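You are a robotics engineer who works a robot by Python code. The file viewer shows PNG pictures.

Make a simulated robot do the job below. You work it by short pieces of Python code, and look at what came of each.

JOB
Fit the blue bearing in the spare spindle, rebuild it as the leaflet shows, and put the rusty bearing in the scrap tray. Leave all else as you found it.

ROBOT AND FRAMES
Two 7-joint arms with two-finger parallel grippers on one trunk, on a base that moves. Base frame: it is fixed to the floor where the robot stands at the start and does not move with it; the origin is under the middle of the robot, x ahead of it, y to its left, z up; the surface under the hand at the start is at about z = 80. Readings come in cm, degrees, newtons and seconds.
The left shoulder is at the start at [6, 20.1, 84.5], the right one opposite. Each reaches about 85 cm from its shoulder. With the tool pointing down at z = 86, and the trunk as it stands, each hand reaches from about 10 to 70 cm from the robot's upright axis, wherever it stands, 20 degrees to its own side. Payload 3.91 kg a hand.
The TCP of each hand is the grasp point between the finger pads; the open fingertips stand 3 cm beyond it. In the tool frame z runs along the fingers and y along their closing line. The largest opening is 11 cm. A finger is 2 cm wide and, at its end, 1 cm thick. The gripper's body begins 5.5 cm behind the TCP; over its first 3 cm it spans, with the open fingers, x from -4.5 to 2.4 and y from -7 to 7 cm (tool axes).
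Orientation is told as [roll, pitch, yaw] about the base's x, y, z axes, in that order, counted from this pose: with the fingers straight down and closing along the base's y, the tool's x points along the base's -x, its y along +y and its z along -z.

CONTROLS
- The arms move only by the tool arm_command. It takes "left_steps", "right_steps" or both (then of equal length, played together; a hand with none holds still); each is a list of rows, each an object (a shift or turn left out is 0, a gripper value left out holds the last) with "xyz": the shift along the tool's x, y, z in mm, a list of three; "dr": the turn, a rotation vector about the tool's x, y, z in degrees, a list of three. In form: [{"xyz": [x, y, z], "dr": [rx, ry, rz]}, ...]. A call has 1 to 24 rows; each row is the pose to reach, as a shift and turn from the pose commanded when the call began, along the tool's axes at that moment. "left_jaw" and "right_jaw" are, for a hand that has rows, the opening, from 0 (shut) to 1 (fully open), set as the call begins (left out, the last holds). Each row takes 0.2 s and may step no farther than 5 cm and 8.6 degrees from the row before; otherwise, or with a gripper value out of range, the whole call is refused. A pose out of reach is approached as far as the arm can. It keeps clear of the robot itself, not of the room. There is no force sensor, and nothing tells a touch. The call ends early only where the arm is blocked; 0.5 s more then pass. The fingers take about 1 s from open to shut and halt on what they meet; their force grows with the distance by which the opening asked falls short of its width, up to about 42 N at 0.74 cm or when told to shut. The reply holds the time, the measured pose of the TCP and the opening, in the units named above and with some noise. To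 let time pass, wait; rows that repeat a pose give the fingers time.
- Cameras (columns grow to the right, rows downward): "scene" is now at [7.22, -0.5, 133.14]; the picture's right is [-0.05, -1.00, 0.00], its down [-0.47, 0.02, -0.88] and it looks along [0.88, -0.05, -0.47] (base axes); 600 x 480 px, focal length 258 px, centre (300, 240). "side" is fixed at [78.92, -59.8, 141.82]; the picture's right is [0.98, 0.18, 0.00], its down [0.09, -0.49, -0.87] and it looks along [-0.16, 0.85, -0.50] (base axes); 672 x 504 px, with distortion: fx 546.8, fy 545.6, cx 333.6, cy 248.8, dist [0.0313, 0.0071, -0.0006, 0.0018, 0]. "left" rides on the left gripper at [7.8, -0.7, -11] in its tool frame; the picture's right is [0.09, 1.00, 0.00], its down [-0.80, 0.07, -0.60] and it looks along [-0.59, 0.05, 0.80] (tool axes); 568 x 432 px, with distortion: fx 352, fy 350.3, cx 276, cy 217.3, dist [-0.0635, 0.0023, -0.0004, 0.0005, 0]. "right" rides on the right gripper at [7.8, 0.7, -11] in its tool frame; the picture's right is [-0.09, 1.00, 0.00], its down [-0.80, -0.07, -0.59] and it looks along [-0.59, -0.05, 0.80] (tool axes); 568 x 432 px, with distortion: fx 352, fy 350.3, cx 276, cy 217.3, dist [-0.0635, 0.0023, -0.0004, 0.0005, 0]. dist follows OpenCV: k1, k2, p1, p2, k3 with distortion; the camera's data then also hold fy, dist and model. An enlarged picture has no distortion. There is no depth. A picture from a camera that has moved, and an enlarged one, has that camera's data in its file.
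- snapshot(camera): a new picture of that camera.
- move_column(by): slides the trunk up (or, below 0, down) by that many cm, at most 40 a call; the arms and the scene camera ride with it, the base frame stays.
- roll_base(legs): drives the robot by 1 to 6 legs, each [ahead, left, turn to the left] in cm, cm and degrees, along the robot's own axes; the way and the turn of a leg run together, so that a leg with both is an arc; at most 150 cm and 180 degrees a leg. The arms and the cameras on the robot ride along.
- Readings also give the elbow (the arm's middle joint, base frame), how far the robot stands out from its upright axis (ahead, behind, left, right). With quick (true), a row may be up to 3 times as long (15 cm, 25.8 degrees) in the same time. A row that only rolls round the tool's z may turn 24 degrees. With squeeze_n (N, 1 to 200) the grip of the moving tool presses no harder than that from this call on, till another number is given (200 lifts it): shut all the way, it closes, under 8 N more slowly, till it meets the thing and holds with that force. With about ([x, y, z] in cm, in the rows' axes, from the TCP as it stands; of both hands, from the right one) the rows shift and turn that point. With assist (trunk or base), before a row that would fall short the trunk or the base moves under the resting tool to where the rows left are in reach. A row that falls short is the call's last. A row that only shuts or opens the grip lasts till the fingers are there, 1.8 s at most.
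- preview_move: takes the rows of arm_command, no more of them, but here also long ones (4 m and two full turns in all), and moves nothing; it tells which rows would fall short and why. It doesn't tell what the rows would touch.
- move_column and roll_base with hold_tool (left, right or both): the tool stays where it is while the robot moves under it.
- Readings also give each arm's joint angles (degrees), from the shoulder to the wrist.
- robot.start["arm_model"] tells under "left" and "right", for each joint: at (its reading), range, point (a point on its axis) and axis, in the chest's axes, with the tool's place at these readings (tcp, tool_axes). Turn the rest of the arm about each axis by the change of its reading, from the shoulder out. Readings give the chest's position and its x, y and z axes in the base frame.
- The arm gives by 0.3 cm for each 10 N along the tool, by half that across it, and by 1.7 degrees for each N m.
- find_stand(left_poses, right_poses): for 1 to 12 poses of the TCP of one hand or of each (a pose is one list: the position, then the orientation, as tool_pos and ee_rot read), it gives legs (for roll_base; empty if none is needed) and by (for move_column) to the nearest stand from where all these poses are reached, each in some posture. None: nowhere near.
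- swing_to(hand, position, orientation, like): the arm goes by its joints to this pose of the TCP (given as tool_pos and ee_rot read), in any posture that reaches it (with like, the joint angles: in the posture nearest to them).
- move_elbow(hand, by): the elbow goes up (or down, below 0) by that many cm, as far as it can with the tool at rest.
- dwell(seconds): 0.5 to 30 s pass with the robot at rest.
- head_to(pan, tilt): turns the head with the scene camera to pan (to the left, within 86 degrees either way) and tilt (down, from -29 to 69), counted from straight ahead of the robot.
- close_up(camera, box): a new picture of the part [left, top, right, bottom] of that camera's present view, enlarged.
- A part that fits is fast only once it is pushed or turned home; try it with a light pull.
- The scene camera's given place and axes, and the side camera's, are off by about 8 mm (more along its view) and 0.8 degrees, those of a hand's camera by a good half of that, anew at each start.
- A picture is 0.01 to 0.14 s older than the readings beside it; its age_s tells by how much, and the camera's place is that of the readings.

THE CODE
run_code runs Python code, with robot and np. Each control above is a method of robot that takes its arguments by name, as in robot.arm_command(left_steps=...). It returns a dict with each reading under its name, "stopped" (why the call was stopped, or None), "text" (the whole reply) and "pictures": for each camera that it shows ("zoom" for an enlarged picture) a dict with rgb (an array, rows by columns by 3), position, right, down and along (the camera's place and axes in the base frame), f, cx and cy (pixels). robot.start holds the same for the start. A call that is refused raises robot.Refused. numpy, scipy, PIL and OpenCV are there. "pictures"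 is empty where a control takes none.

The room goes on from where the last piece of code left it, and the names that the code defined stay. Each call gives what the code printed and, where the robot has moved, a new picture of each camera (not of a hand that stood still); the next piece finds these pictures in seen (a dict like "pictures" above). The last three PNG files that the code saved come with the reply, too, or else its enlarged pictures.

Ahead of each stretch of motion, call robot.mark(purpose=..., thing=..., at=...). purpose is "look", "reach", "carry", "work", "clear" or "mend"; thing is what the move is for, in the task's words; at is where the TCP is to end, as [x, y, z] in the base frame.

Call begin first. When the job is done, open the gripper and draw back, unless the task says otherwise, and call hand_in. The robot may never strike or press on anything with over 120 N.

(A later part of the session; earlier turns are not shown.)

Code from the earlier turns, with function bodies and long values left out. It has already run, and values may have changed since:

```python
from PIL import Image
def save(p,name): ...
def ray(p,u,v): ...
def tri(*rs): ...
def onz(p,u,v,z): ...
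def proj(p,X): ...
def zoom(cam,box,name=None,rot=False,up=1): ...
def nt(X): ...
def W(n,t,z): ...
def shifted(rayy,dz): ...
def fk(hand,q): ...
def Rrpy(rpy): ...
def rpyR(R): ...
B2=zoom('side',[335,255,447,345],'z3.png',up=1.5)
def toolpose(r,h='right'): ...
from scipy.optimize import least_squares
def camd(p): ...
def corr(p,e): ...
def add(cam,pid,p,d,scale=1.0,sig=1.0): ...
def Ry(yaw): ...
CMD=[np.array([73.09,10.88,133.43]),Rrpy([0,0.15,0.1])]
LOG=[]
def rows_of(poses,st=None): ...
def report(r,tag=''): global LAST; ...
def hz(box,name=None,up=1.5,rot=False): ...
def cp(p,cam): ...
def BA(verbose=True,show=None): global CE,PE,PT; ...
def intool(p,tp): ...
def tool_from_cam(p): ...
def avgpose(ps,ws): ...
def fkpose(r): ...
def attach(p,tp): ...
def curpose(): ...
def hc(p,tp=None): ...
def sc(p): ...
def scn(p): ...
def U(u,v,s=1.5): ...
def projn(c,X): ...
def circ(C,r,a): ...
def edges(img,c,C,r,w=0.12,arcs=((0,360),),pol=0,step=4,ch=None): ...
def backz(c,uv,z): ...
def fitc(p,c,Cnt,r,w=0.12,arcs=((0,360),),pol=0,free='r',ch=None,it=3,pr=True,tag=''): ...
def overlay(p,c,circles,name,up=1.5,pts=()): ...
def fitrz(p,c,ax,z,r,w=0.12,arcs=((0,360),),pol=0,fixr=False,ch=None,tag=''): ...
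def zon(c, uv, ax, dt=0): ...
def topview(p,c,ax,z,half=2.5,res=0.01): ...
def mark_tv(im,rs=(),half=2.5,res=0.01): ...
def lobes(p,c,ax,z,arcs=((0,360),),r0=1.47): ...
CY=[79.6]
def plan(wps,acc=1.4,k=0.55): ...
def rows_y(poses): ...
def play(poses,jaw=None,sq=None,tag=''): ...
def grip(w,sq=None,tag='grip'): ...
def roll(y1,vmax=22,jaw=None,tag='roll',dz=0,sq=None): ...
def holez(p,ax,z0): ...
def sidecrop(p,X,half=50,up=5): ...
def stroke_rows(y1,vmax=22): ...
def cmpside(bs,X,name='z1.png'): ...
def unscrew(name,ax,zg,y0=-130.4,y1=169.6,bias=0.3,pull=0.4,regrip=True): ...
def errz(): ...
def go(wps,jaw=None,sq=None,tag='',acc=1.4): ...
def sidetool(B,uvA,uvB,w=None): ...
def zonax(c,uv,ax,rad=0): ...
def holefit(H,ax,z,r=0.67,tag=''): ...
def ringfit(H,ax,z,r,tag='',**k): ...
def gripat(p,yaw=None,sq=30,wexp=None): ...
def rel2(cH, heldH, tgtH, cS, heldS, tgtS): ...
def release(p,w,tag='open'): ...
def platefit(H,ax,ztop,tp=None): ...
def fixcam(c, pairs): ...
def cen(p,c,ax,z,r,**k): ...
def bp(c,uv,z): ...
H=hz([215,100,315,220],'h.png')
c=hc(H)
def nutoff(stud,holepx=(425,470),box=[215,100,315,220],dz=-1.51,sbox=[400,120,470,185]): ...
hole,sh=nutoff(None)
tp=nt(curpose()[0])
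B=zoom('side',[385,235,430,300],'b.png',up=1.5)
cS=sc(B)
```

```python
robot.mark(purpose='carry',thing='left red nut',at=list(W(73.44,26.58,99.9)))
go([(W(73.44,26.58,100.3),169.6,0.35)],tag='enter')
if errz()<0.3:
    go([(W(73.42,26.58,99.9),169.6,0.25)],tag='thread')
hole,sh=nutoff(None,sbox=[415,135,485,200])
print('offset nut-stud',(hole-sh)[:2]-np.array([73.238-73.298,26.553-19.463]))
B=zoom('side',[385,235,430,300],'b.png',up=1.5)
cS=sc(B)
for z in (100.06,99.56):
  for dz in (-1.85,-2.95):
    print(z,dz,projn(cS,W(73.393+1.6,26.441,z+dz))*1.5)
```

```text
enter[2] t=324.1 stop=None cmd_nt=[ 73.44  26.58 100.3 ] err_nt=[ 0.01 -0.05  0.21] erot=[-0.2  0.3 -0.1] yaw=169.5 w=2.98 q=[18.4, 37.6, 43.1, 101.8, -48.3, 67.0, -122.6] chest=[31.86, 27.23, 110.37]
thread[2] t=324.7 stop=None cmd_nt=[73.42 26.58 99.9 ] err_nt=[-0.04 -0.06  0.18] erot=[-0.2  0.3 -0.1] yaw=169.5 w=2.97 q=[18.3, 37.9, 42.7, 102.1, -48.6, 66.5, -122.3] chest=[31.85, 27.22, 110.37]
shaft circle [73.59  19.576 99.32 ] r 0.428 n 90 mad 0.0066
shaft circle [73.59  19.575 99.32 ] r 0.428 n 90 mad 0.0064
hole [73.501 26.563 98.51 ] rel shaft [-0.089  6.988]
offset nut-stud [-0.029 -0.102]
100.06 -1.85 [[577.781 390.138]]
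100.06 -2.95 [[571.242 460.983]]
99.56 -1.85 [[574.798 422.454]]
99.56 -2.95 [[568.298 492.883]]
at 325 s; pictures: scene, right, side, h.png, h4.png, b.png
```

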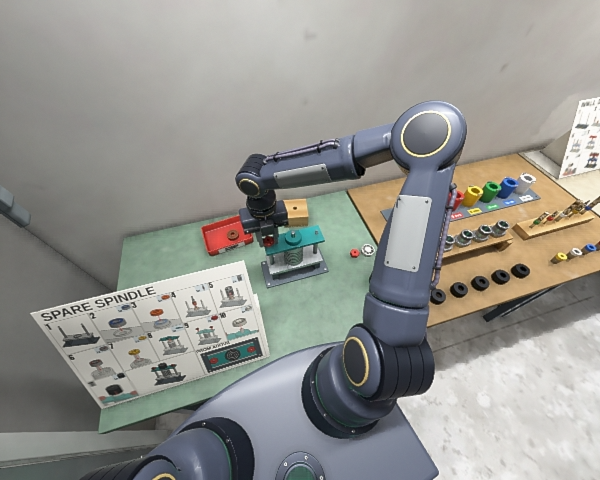

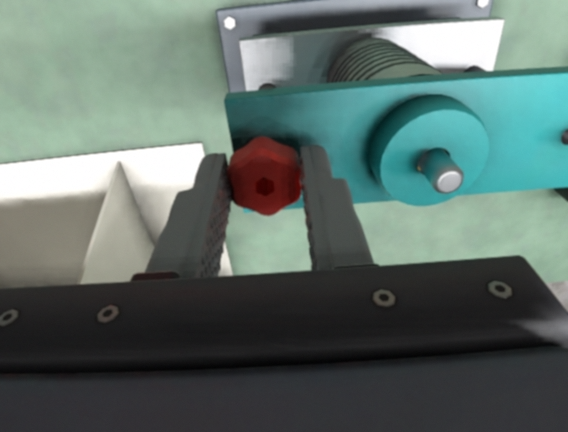

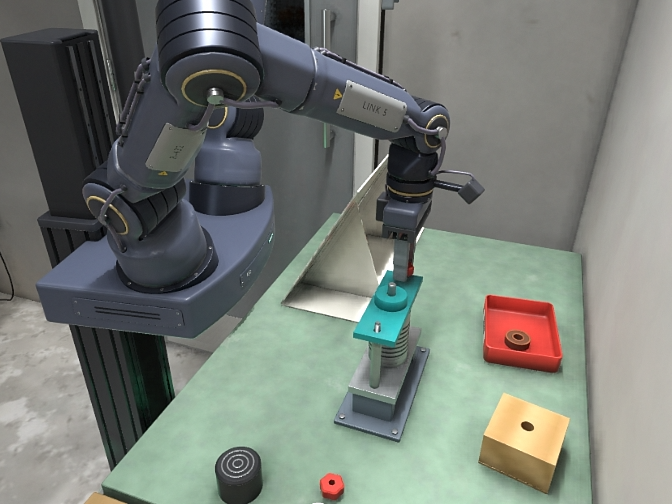

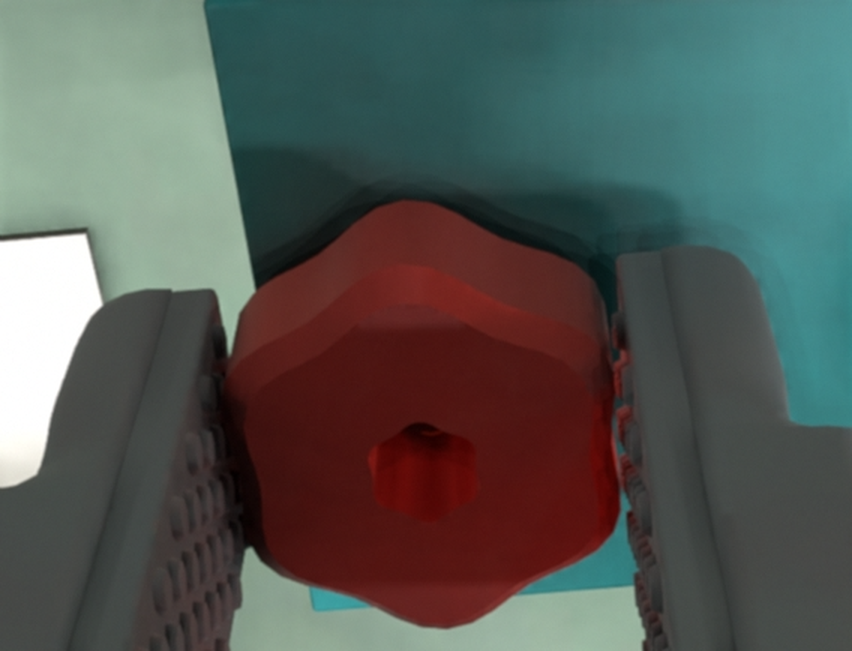

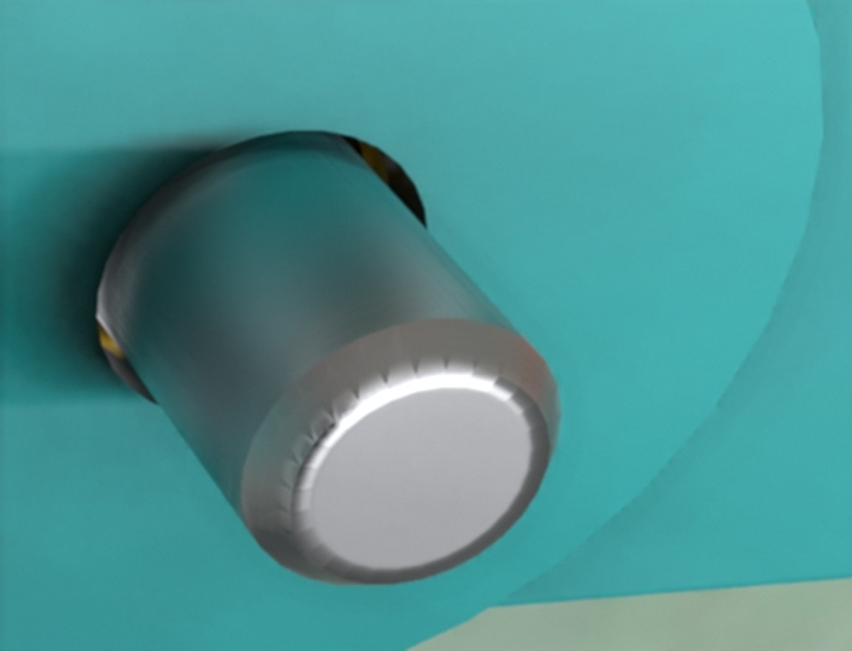

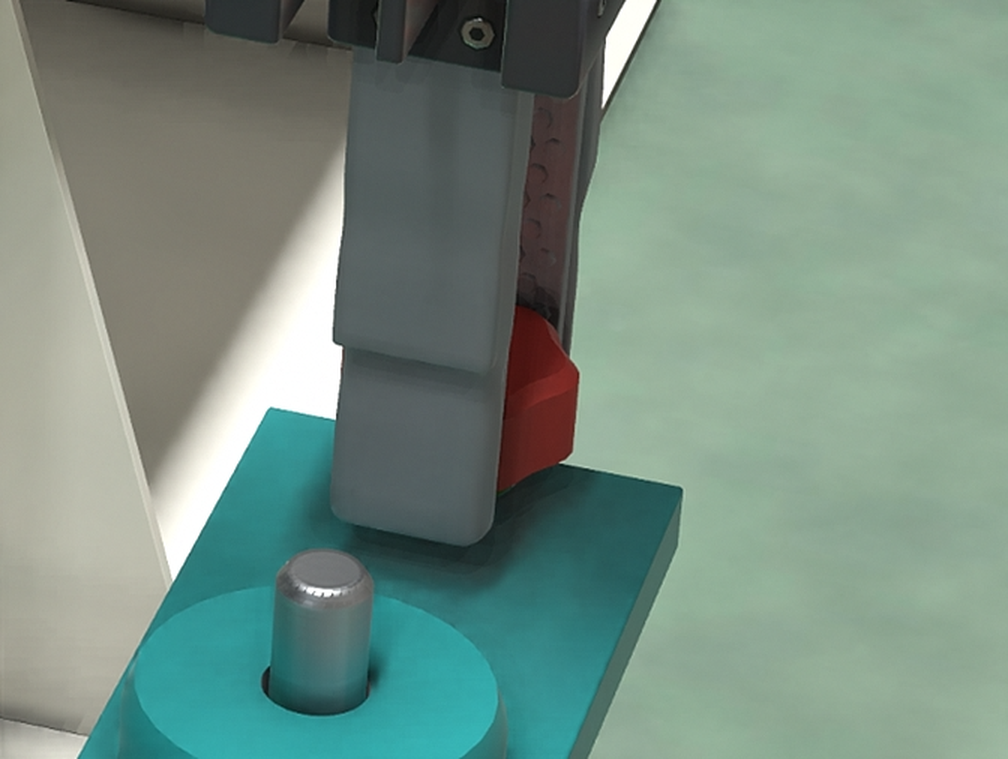

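```python
SCR={'nutL':0,'nutR':0}
def screw(name,ax,zg,zs,y0=169.6,y1=-130.4,regrip=True,sq=30,vmax=22):
    if regrip:
        grip(4.3,tag='open')
        ys=stroke_rows(y0);p=W(*ax,zg)
        play([(p,y) for y in ys],tag='back')
        grip(0,sq=sq)
    p=W(*ax,zs);ys=stroke_rows(y1,vmax);y00=CY[0]
    r=play([(p,y) for y in ys],tag='screw')
    SCR[name]+=y00-y1
    print('turned',SCR[name],'expected drop',round(SCR[name]/360*0.125,3),'yaw lag',round((r['right_ee_rot'][2]-y1+180)%360-180,1))
robot.mark(purpose='work',thing='left red nut',at=list(W(73.38,26.58,99.78)))
screw('nutL',(73.38,26.58),None,99.78,regrip=False)
H=hz([215,100,315,220],'h.png')
B=zoom('side',[385,235,430,300],'b.png',up=1.5)
```

```text
screw[16] t=328.3 stop=None cmd_nt=[73.38 26.58 99.78] err_nt=[ 0.06 -0.19  0.11] erot=[-0.09  0.05 -0.3 ] yaw=-130.7 w=2.96 q=[-27.4, 32.1, -19.6, 102.5, -12.3, 51.1, 149.2] chest=[31.89, 27.26, 110.39]
turned 300.0 expected drop 0.104 yaw lag -0.3
at 328 s; pictures: scene, right, side, h.png, b.png
```

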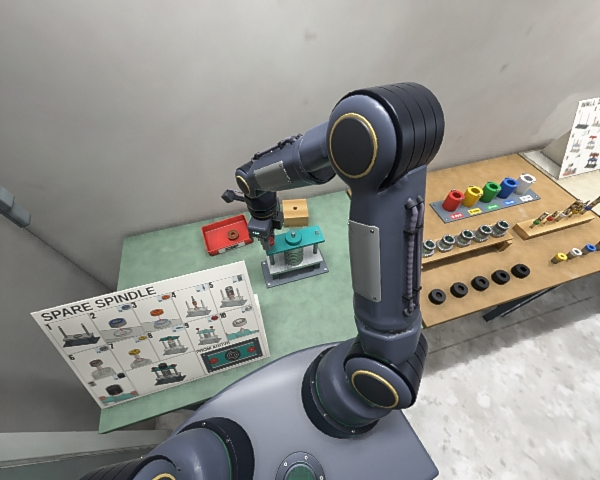

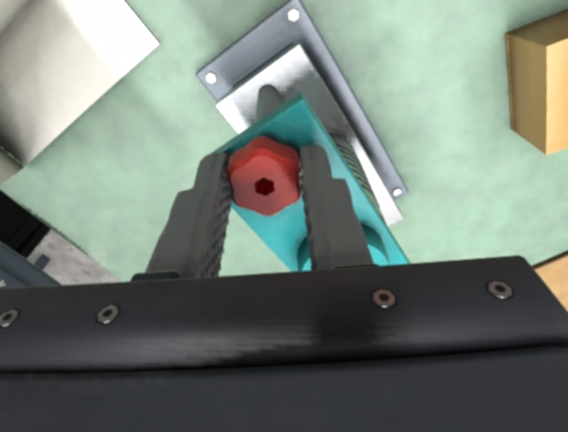

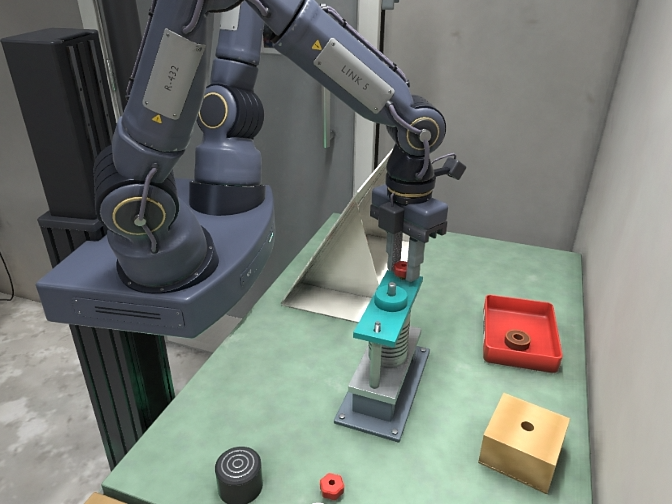

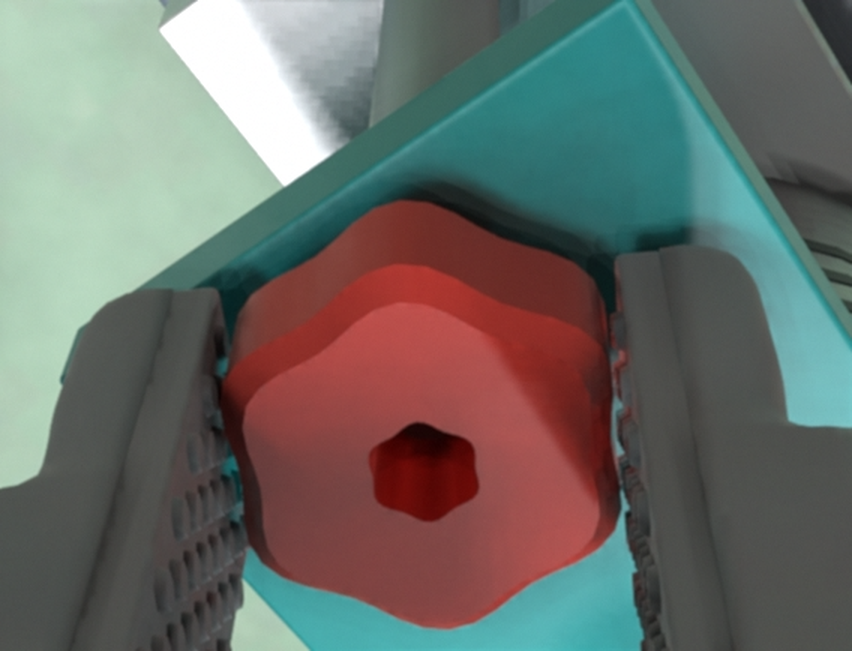

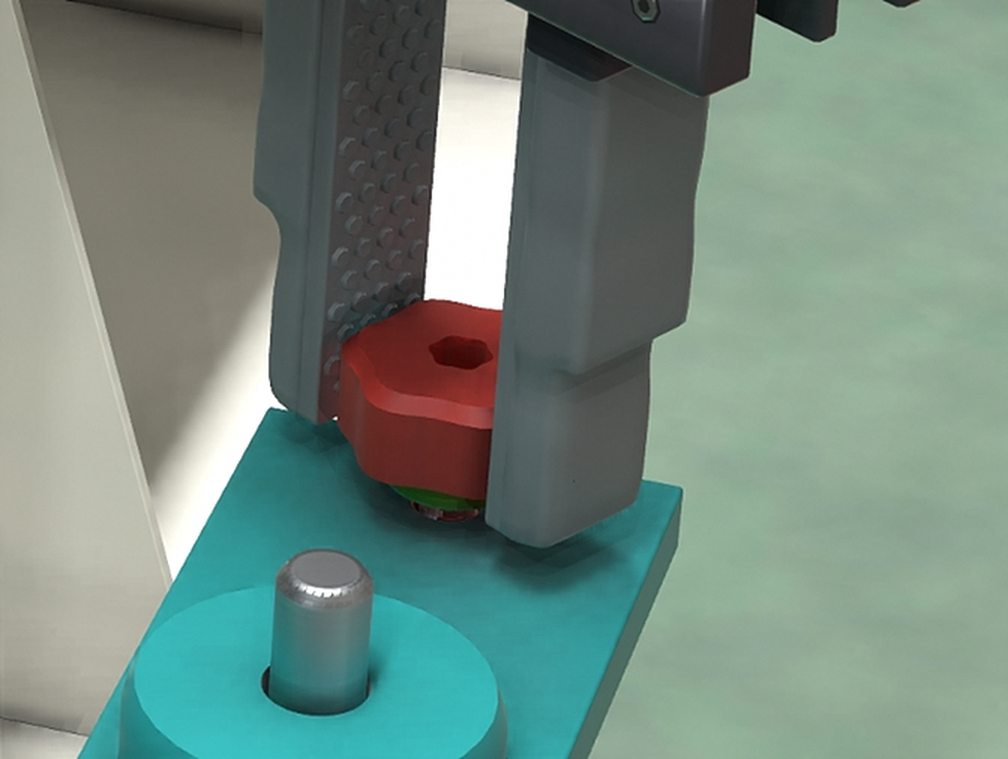

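```python
def holez(B,uv,stud):
    c=sc(B)
    s=least_squares(lambda x: projn(c,W(stud[0]+x[1],stud[1],x[0]))[0]-U(*uv),[98.3,0]);return s.x
SL=(73.393,26.441);SR=(73.453,12.476)
print(holez(B,(461,352),SL))
print('orig',holez(B2,(610,104),SL),holez(B2,(393,536),SR))
def darkhole(B,stud,z,name=None):
    c=sc(B);uv=projn(c,W(*stud,z))[0]
    im=B['rgb'].astype(float)
    s=np.linalg.norm(projn(c,W(stud[0]+1,stud[1],z))[0]-uv)
    yy,xx=np.mgrid[:im.shape[0],:im.shape[1]]
    d=np.hypot((xx-uv[0])/s,(yy-uv[1])/s/0.6)
    red=(im[...,0]>1.6*im[...,1])
    top=np.median(im[...,0][(d>0.6)&(d<0.9)&red])
    m=(d<0.75)&(im[...,0]<0.78*top)&(im[...,0]>1.4*im[...,1])
    from scipy.ndimage import label
    l,n=label(m);k=np.argmax(np.bincount(l[m]));m=l==k
    u,v=xx[m].mean(),yy[m].mean()
    r=least_squares(lambda x: projn(c,W(stud[0]+x[1],stud[1],x[0]))[0]-np.array([u,v]),[z,0]).x
    print('hole px',round(u*1.5,1),round(v*1.5,1),'area',m.sum(),'z, dn',r.round(3));return r[0]
darkhole(B,SL,98.45);darkhole(B2,SL,98.06);darkhole(B2,SR,98.06)
```

```text
[98.448  0.006]
orig [98.05 -0.  ] [98.05  -0.017]
hole px 458.8 352.7 area 636 z, dn [98.429 -0.019]
hole px 609.6 103.6 area 380 z, dn [98.052 -0.003]
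hole px 393.6 536.3 area 579 z, dn [98.044 -0.003]
at 328 s; pictures: none, as the robot has not moved
```

```python
robot.mark(purpose='work',thing='left red nut',at=list(W(73.38,26.58,99.55)))
zexp=98.44
for k,(zg,zs) in enumerate([(99.85,99.76),(99.75,99.66),(99.66,99.57)]):
    screw('nutL',(73.37,26.58),zg,zs,sq=30)
    B=zoom('side',[385,235,430,300],'b.png',up=1.5)
    zexp-=0.104
    z=darkhole(B,SL,zexp)
    if abs(z-zexp)>0.06: print('unexpected');break
H=hz([215,100,315,220],'h.png')
```

```text
open[1] t=329.2 stop=None cmd_nt=[73.38 26.58 99.78] err_nt=[-0.12 -0.13  0.01] erot=[-0.12  0.19  0.1 ] yaw=-130.3 w=4.36 q=[-27.3, 32.3, -19.5, 102.5, -12.3, 51.0, 148.9] chest=[31.86, 27.26, 110.39]
back[16] t=332.8 stop=None cmd_nt=[73.37 26.58 99.85] err_nt=[ 0.04 -0.11  0.12] erot=[-0.1 -0.   0.2] yaw=169.8 w=4.36 q=[18.6, 37.9, 42.9, 102.5, -49.1, 66.1, -122.3] chest=[31.85, 27.11, 110.41]
grip[1] t=334.1 stop=None cmd_nt=[73.37 26.58 99.85] err_nt=[-0.04 -0.12 -0.01] erot=[-0.   0.1  0.3] yaw=169.9 w=2.99 q=[18.6, 38.0, 42.9, 102.5, -49.0, 66.1, -122.4] chest=[31.88, 27.13, 110.41]
screw[16] t=337.7 stop=None cmd_nt=[73.37 26.58 99.76] err_nt=[-0.03 -0.07  0.08] erot=[ 0.04 -0.14 -0.  ] yaw=-130.4 w=2.99 q=[-27.6, 32.4, -20.0, 102.6, -12.0, 50.7, 148.7] chest=[31.85, 27.12, 110.41]
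turned 600.0 expected drop 0.208 yaw lag 0.0
hole px 459.0 359.3 area 669 z, dn [98.327 -0.009]
open[1] t=338.7 stop=None cmd_nt=[73.37 26.58 99.76] err_nt=[0.06 0.02 0.09] erot=[0.  0.  0.1] yaw=-130.3 w=4.3 q=[-27.6, 32.6, -19.9, 102.3, -11.9, 50.9, 148.7] chest=[31.85, 27.15, 110.41]
back[16] t=342.3 stop=None cmd_nt=[73.37 26.58 99.75] err_nt=[0.04 0.02 0.17] erot=[-0.2 -0.1  0.3] yaw=169.9 w=4.3 q=[18.8, 38.3, 43.6, 102.5, -49.6, 66.6, -121.8] chest=[31.98, 27.29, 110.35]
grip[1] t=343.3 stop=None cmd_nt=[73.37 26.58 99.75] err_nt=[-0.13 -0.03  0.14] erot=[-0.1  0.1  0.3] yaw=169.9 w=3.09 q=[19.0, 38.3, 43.6, 102.6, -49.5, 66.4, -121.9] chest=[31.98, 27.29, 110.35]
screw[16] t=347.1 stop=None cmd_nt=[73.37 26.58 99.66] err_nt=[ 0.06 -0.14  0.03] erot=[-0.22  0.01 -0.2 ] yaw=-130.6 w=3.09 q=[-26.8, 32.4, -18.9, 102.5, -12.9, 51.1, 149.7] chest=[31.96, 27.28, 110.37]
turned 900.0 expected drop 0.312 yaw lag -0.2
hole px 458.3 366.0 area 669 z, dn [98.224 -0.011]
open[1] t=347.9 stop=None cmd_nt=[73.37 26.58 99.66] err_nt=[ 0.05 -0.07  0.25] erot=[ 0.   0.  -0.1] yaw=-130.5 w=4.32 q=[-26.7, 32.2, -18.7, 102.6, -12.7, 50.9, 149.6] chest=[31.98, 27.32, 110.37]
back[16] t=351.5 stop=None cmd_nt=[73.37 26.58 99.66] err_nt=[ 0.14 -0.07  0.08] erot=[-0.3 -0.   0.2] yaw=169.8 w=4.32 q=[19.2, 38.8, 44.0, 102.3, -50.1, 66.8, -121.7] chest=[31.99, 27.29, 110.38]
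grip[1] t=352.9 stop=None cmd_nt=[73.37 26.58 99.66] err_nt=[ 0.14 -0.07  0.11] erot=[0.3 0.1 0.3] yaw=169.9 w=2.99 q=[19.6, 38.6, 44.2, 102.5, -49.8, 66.3, -121.9] chest=[32.01, 27.31, 110.38]
screw[16] t=356.5 stop=None cmd_nt=[73.37 26.58 99.57] err_nt=[ 0.16 -0.19  0.19] erot=[-0.09  0.05 -0.1 ] yaw=-130.5 w=2.98 q=[-26.4, 32.5, -18.5, 102.4, -12.8, 50.9, 149.4] chest=[31.99, 27.33, 110.4]
turned 1200.0 expected drop 0.417 yaw lag -0.1
hole px 457.9 372.8 area 672 z, dn [98.119 -0.009]
at 356 s; pictures: scene, side, b.png, h.png
```

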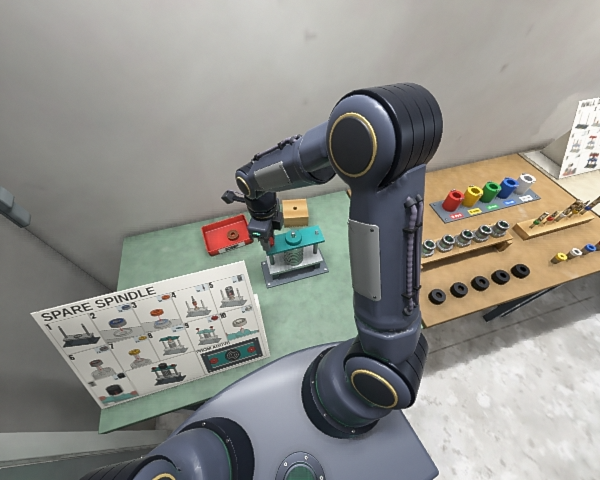

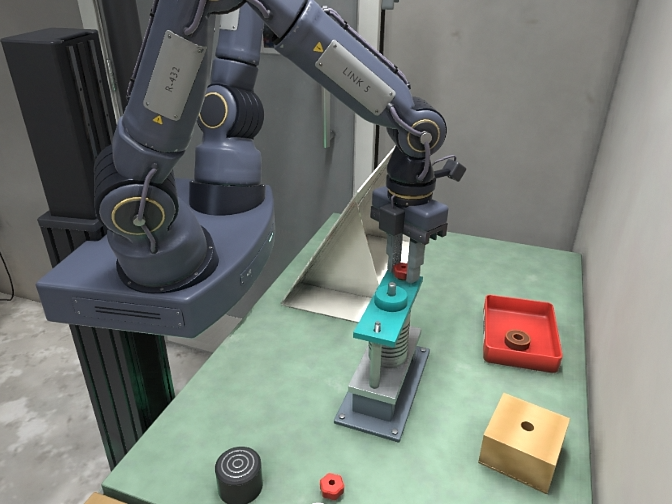

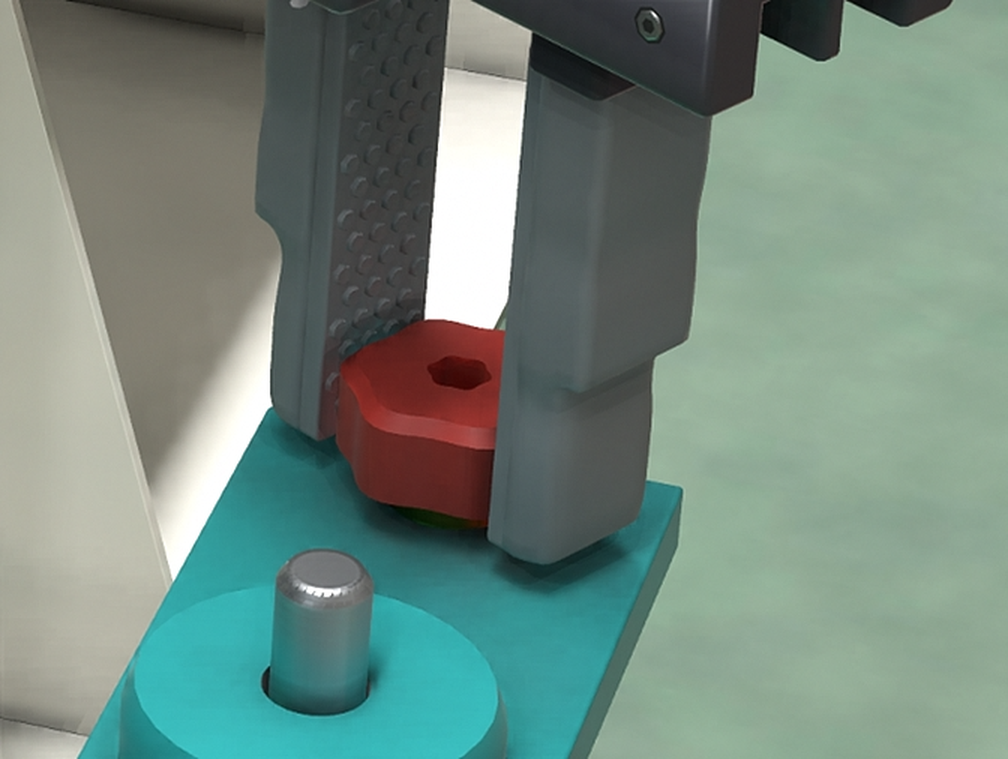

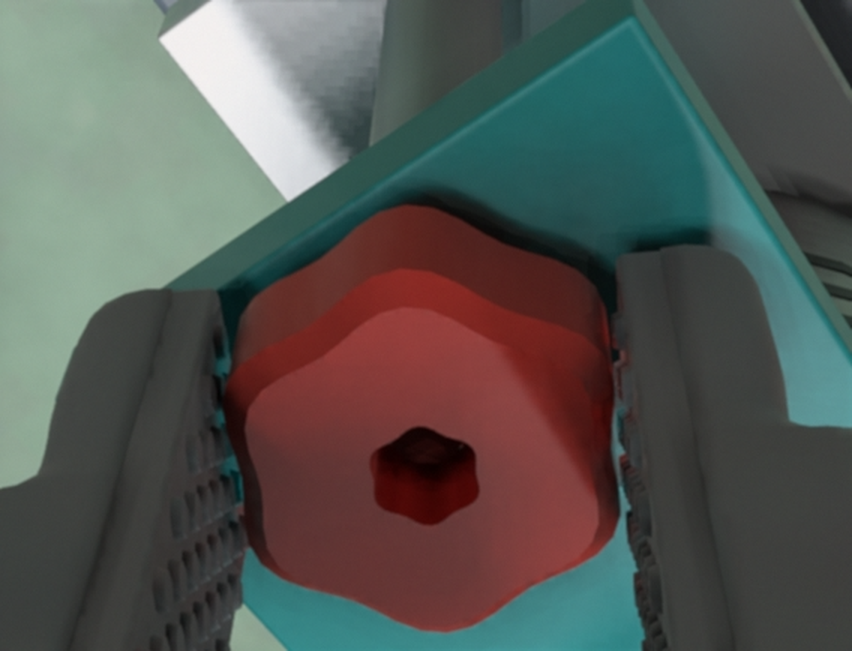

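```python
def nutlag(name=None):
    H=hz([215,100,315,220],name);c=hc(H);tp=nt(curpose()[0])
    # bore hexagon angle in the picture (dark region), independent of the arm's pose
    im=H['rgb'].astype(float);yy,xx=np.mgrid[:im.shape[0],:im.shape[1]]
    x=lobes(H,c,(tp[0],tp[1]),tp[2]-1.70)
    lag=(x[4]-(CY[0]-169.6)+30)%60-30
    print('nut lag behind the hand',round(lag,1));return lag
nutlag()
robot.mark(purpose='work',thing='left red nut',at=list(W(73.37,26.58,99.5)))
screw('nutL',(73.37,26.58),99.56,99.5,y1=169.6-205,sq=30)
nutlag('h.png')
B=zoom('side',[385,235,430,300],'b.png',up=1.5)
```

```text
nut centre [73.465 26.556] r [1.459 0.091] lobe angle (nt) 0.8 mad 0.022 112
nut lag behind the hand 0.8
open[1] t=357.2 stop=None cmd_nt=[73.37 26.58 99.57] err_nt=[-0.11 -0.11 -0.04] erot=[-0.17  0.1  -0.1 ] yaw=-130.5 w=4.24 q=[-26.5, 32.4, -18.6, 102.7, -12.8, 50.8, 149.6] chest=[31.96, 27.32, 110.4]
back[16] t=360.8 stop=None cmd_nt=[73.37 26.58 99.56] err_nt=[ 0.1  -0.25  0.12] erot=[-0.1 -0.   0.2] yaw=169.8 w=4.24 q=[19.6, 38.8, 44.3, 102.7, -50.4, 66.5, -121.5] chest=[31.98, 27.29, 110.4]
grip[1] t=362.8 stop=None cmd_nt=[73.37 26.58 99.56] err_nt=[-0.05  0.01  0.19] erot=[-0.1  0.2  0.2] yaw=169.8 w=2.97 q=[19.5, 38.9, 44.3, 102.5, -50.2, 66.7, -121.5] chest=[31.98, 27.28, 110.4]
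screw[12] t=365.6 stop=None cmd_nt=[73.37 26.58 99.5 ] err_nt=[ 0.08 -0.11  0.06] erot=[-0.09 -0.18 -0.4 ] yaw=-35.8 w=2.97 q=[-10.4, 31.2, 2.7, 102.7, -26.6, 53.5, 66.1] chest=[31.74, 27.23, 110.46]
turned 1405.0 expected drop 0.488 yaw lag -0.4
nut centre [73.264 26.622] r [ 1.502 -0.092] lobe angle (nt) 34.5 mad 0.01 112
nut lag behind the hand -0.5
at 366 s; pictures: scene, right, side, h.png, b.png
```

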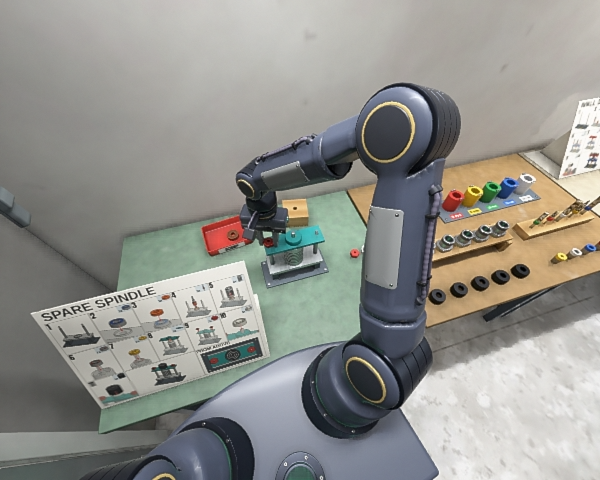

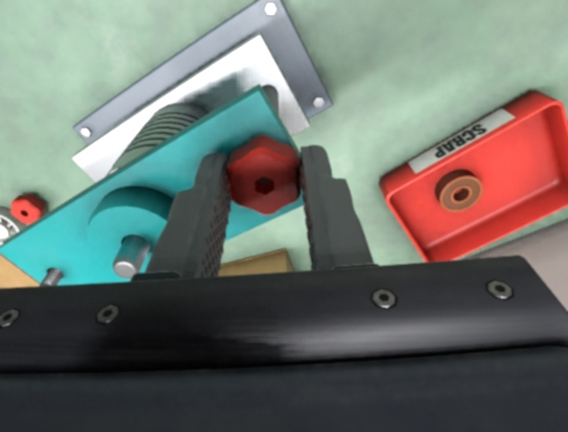

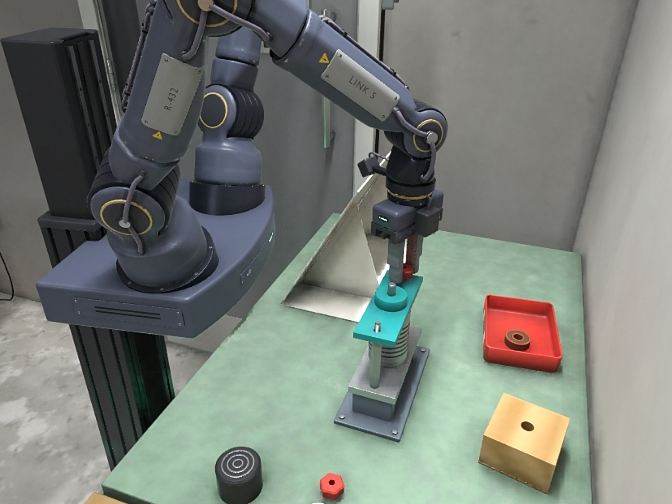

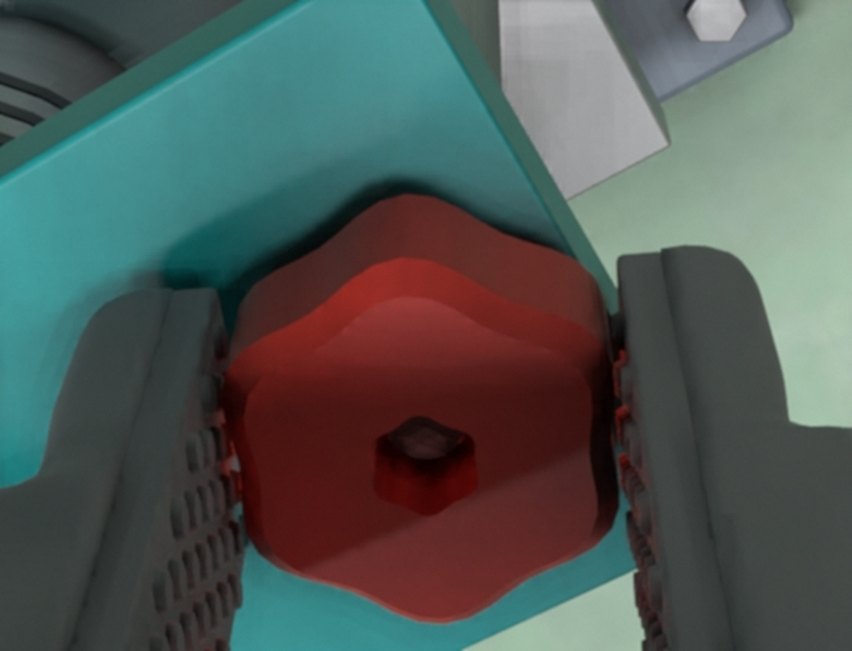

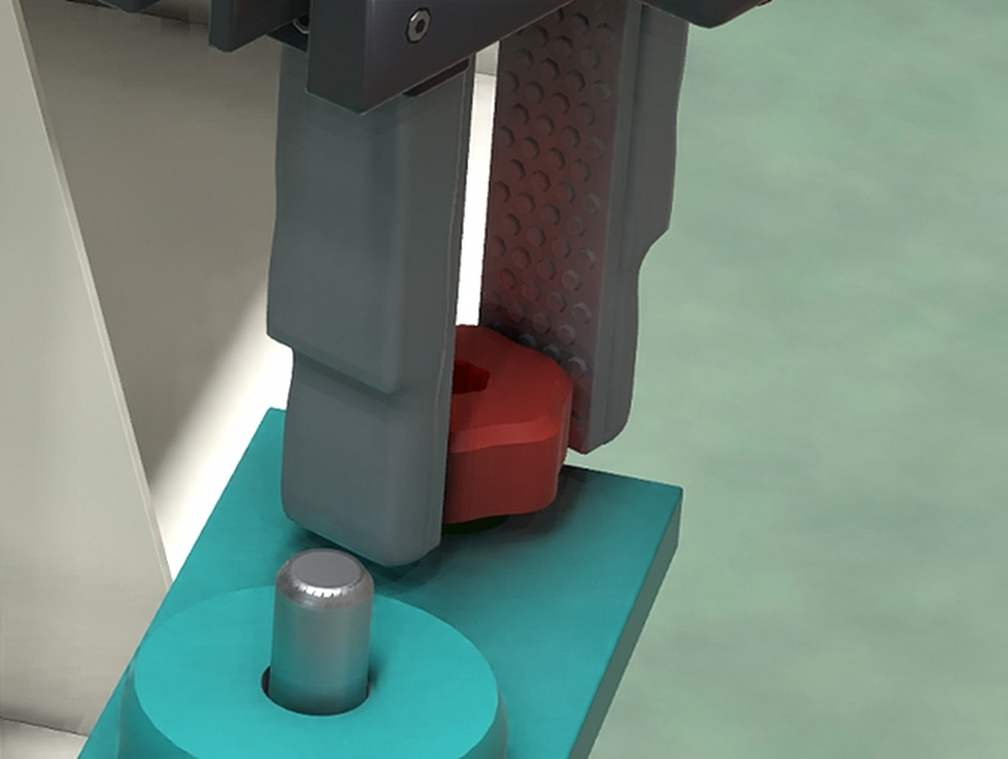

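```python
def snug(name,steps):
    for d in steps:
        y1=CY[0]-d
        if y1<-131: print('no travel left');return False
        n=max(2,int(np.ceil(d/9)))
        r=play([(CMD[0].copy(),CY[0]-d*(i+1)/n) for i in range(n)],tag='snug')
        SCR[name]+=d
        yl=(r['right_ee_rot'][2]-y1+180)%360-180
        lag=nutlag('h.png');print('turned',SCR[name],'yaw lag',round(yl,1))
        if lag>2.5 or yl>1.0: return True
    return False
print(snug('nutL',[38,15,15]))
B=zoom('side',[385,235,430,300],'b.png',up=1.5)
```

```text
snug[5] t=366.9 stop=None cmd_nt=[73.37 26.58 99.5 ] err_nt=[ 0.04 -0.13  0.05] erot=[-0.22 -0.23 -0.1 ] yaw=-73.5 w=2.97 q=[-17.3, 31.3, -6.3, 102.8, -21.3, 52.0, 99.5] chest=[31.77, 27.22, 110.46]
nut centre [73.378 26.543] r [ 1.356 -0.085] lobe angle (nt) 57.1 mad 0.016 107
nut lag behind the hand 0.1
turned 1443.0 yaw lag -0.1
snug[2] t=367.6 stop=None cmd_nt=[73.37 26.58 99.5 ] err_nt=[ 0.03 -0.14  0.04] erot=[-0.29 -0.06  0.1 ] yaw=-88.3 w=2.97 q=[-20.1, 31.6, -10.0, 102.7, -19.0, 51.6, 112.4] chest=[31.74, 27.2, 110.46]
nut centre [73.373 26.544] r [1.354 0.081] lobe angle (nt) 42.0 mad 0.018 112
nut lag behind the hand -0.0
turned 1458.0 yaw lag 0.1
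snug[2] t=368.6 stop=None cmd_nt=[73.37 26.58 99.5 ] err_nt=[-0.01 -0.11  0.23] erot=[-0.2  -0.09  0.8 ] yaw=-102.6 w=3.05 q=[-22.7, 31.9, -13.4, 102.7, -16.5, 51.1, 124.8] chest=[31.74, 27.23, 110.46]
nut centre [73.383 26.599] r [1.507 0.092] lobe angle (nt) 30.7 mad 0.01 112
nut lag behind the hand 3.7
turned 1473.0 yaw lag 0.8
True
at 369 s; pictures: scene, right, side, h.png, b.png
```

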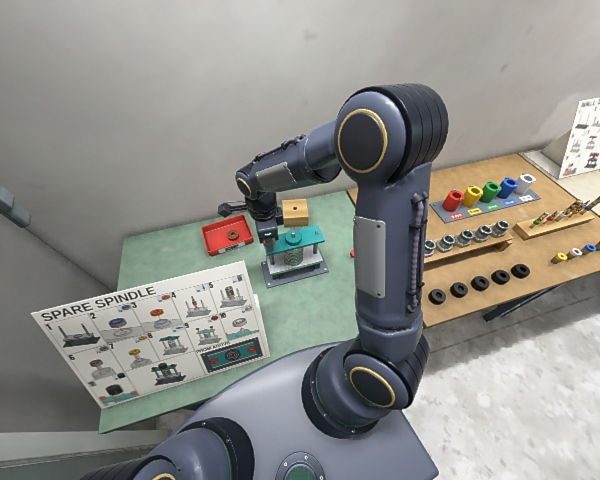

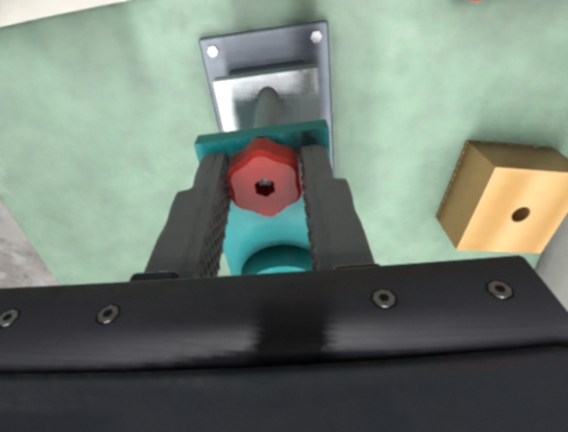

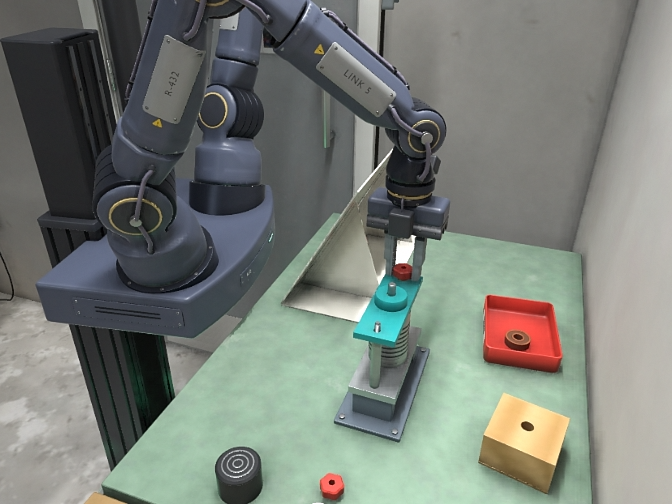

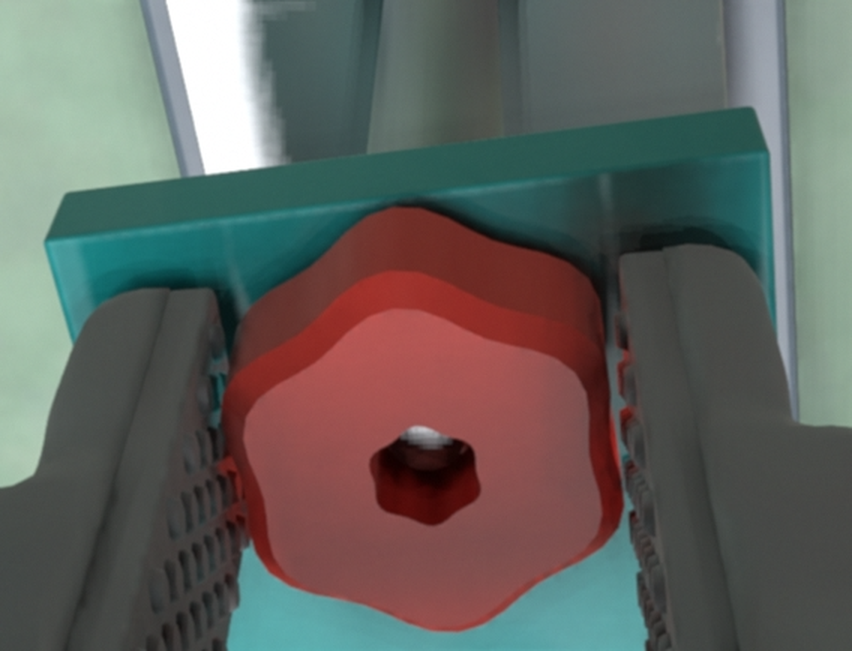

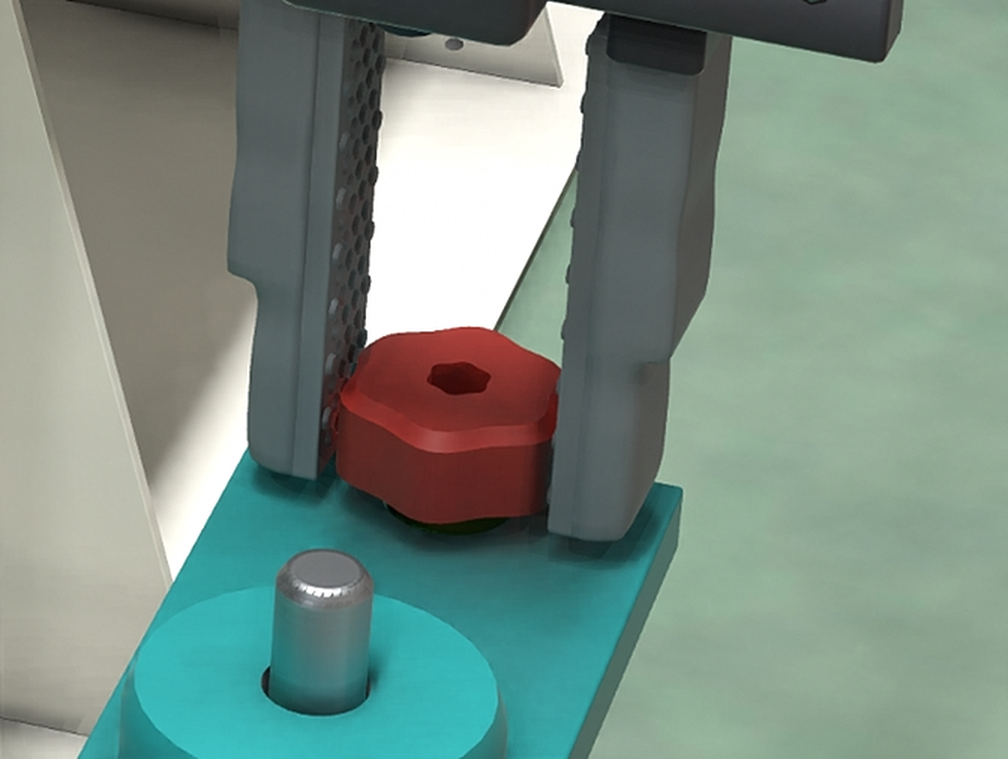

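```python
darkhole(B,SL,98.05)
snug('nutL',[8])
B=zoom('side',[385,235,430,300],'b.png',up=1.5)
darkhole(B,SL,98.05)
Bq=zoom('side',[335,255,447,345],None);darkhole(Bq,SL,98.05)
```

```text
hole px 458.1 378.3 area 691 z, dn [98.036 -0.001]
snug[2] t=369.4 stop=None cmd_nt=[73.37 26.58 99.5 ] err_nt=[-0.03  0.03  0.1 ] erot=[-0.21 -0.06  0.8 ] yaw=-110.6 w=3.1 q=[-24.3, 32.2, -15.4, 102.6, -15.2, 50.9, 131.7] chest=[31.76, 27.26, 110.46]
nut centre [73.382 26.522] r [1.503 0.095] lobe angle (nt) 30.3 mad 0.013 112
nut lag behind the hand 11.3
turned 1481.0 yaw lag 0.8
hole px 458.0 378.4 area 693 z, dn [98.034 -0.002]
hole px 609.3 104.1 area 364 z, dn [98.04  -0.007]
at 369 s; pictures: scene, right, side, h.png, b.png
```

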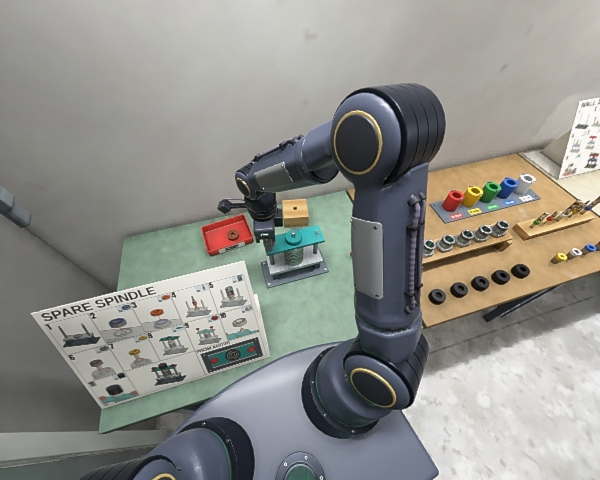

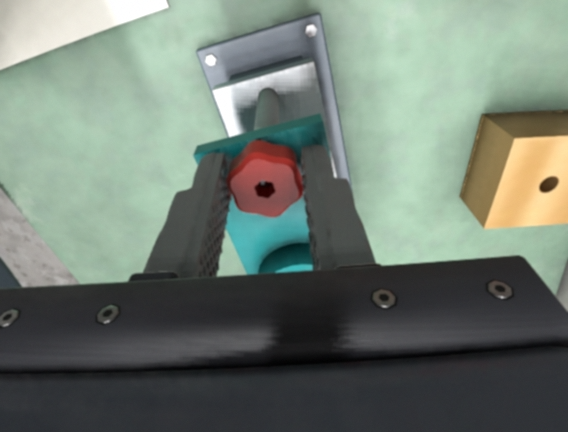

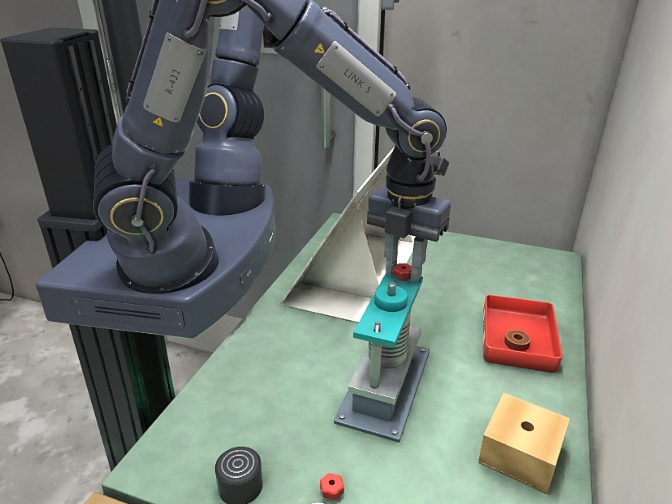

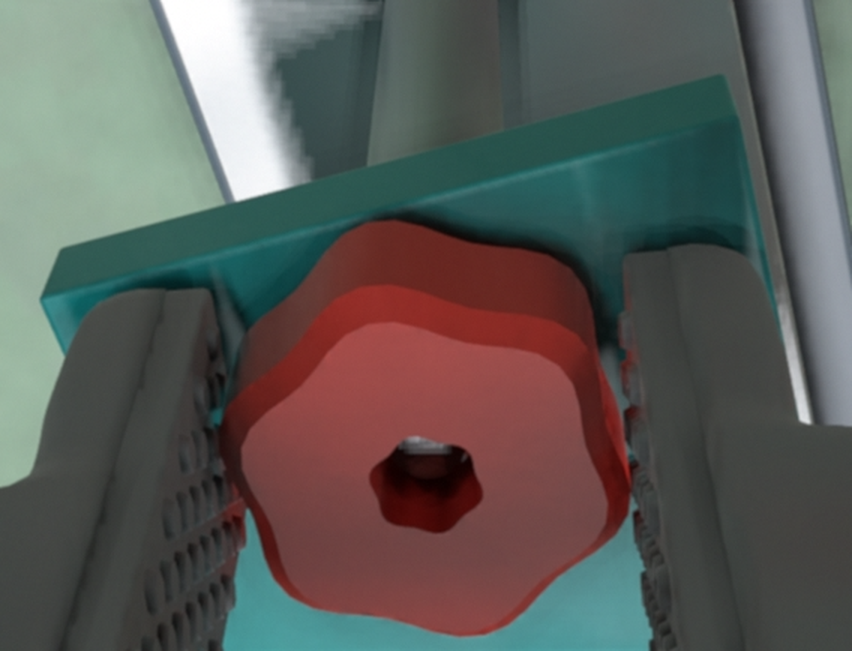

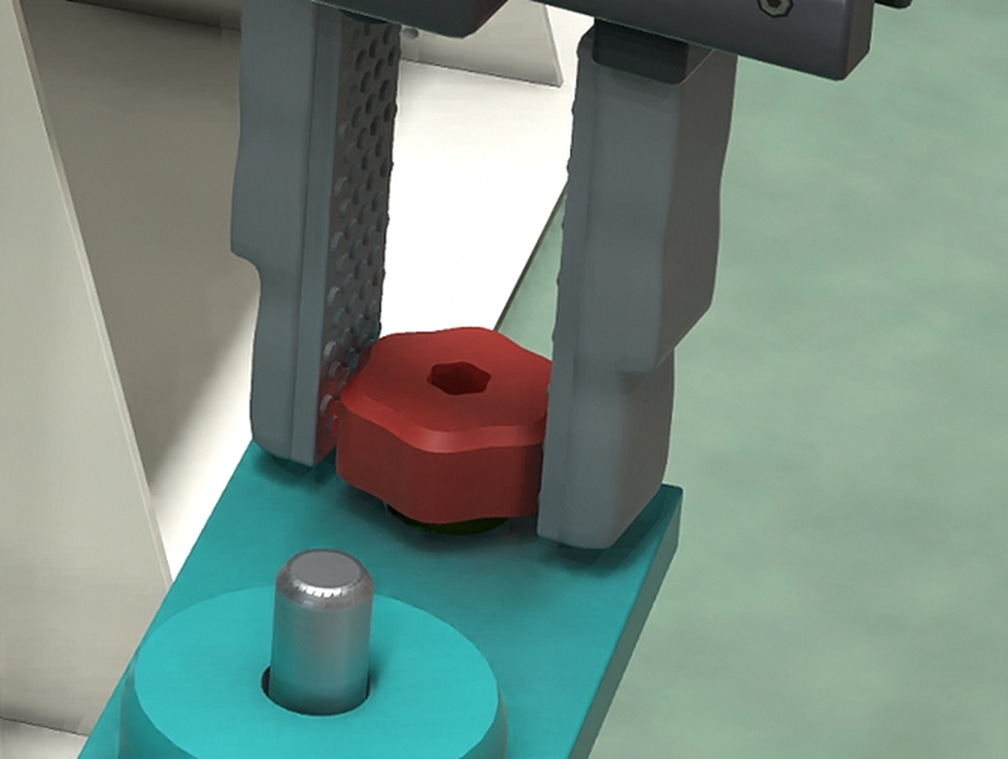

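```python
robot.mark(purpose='work',thing='left red nut',at=list(W(73.37,26.58,99.95)))
play([(W(73.37,26.58,99.75),CY[0]),(W(73.37,26.58,99.95),CY[0])],tag='pull')
B=zoom('side',[385,235,430,300],None);z=darkhole(B,SL,98.05)
if z<98.08:
    robot.mark(purpose='clear',thing='left red nut',at=list(W(73.37,26.58,104.5)))
    release(W(73.37,26.58,99.75),4.4)
    robot.mark(purpose='reach',thing='right red nut',at=list(W(72.46,-1.5,83.3)))
    go([(W(73.37,26.58,104.8),CY[0],3.0,2.0),(W(72.6,1.0,104.8),20,4.6,5),(W(72.46,-1.5,90),55.3,4.0,2),(W(72.46,-1.5,83.35),55.3,2.0)],tag='at nutR')
    H=hz([190,90,340,225],'h.png')
    x=lobes(H,hc(H),(72.46,-1.58),81.65)
    Bq=zoom('side',[335,255,447,345],'b.png',up=1.5)
```

```text
pull[2] t=370.2 stop=None cmd_nt=[73.37 26.58 99.95] err_nt=[-0.03  0.02 -0.35] erot=[-0.12 -0.08  0.5 ] yaw=-110.9 w=3.1 q=[-23.1, 31.8, -13.7, 102.7, -16.3, 51.3, 133.0] chest=[32.11, 27.2, 110.38]
hole px 457.9 378.6 area 685 z, dn [98.031 -0.002]
open[3] t=371.0 stop=None cmd_nt=[73.37 26.58 99.75] err_nt=[-0.01 -0.    0.04] erot=[-0.2   0.04 -0.2 ] yaw=-111.6 w=4.41 q=[-23.1, 31.7, -13.8, 102.4, -16.2, 51.7, 133.3] chest=[31.93, 27.17, 110.46]
at nutR[15] t=374.6 stop=None cmd_nt=[ 72.82   8.21 104.8 ] err_nt=[-0.1  -0.16  0.2 ] erot=[0.21 0.08 0.04] yaw=-17.0 w=4.41 q=[5.6, 13.7, -5.6, 103.7, -21.0, 60.3, 16.2] chest=[31.9, 27.12, 110.45]
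at nutR[14] t=377.8 stop=None cmd_nt=[72.46 -1.5  83.35] err_nt=[ 0.01 -0.17  0.03] erot=[ 0.19 -0.31 -0.  ] yaw=55.3 w=4.41 q=[31.0, 38.8, -4.8, 104.0, -28.5, 28.5, -65.7] chest=[31.87, 27.1, 110.35]
nut centre [72.312 -1.445] r [1.507 0.089] lobe angle (nt) 6.0 mad 0.009 120
at 378 s; pictures: scene, right, side, h.png, b.png
```

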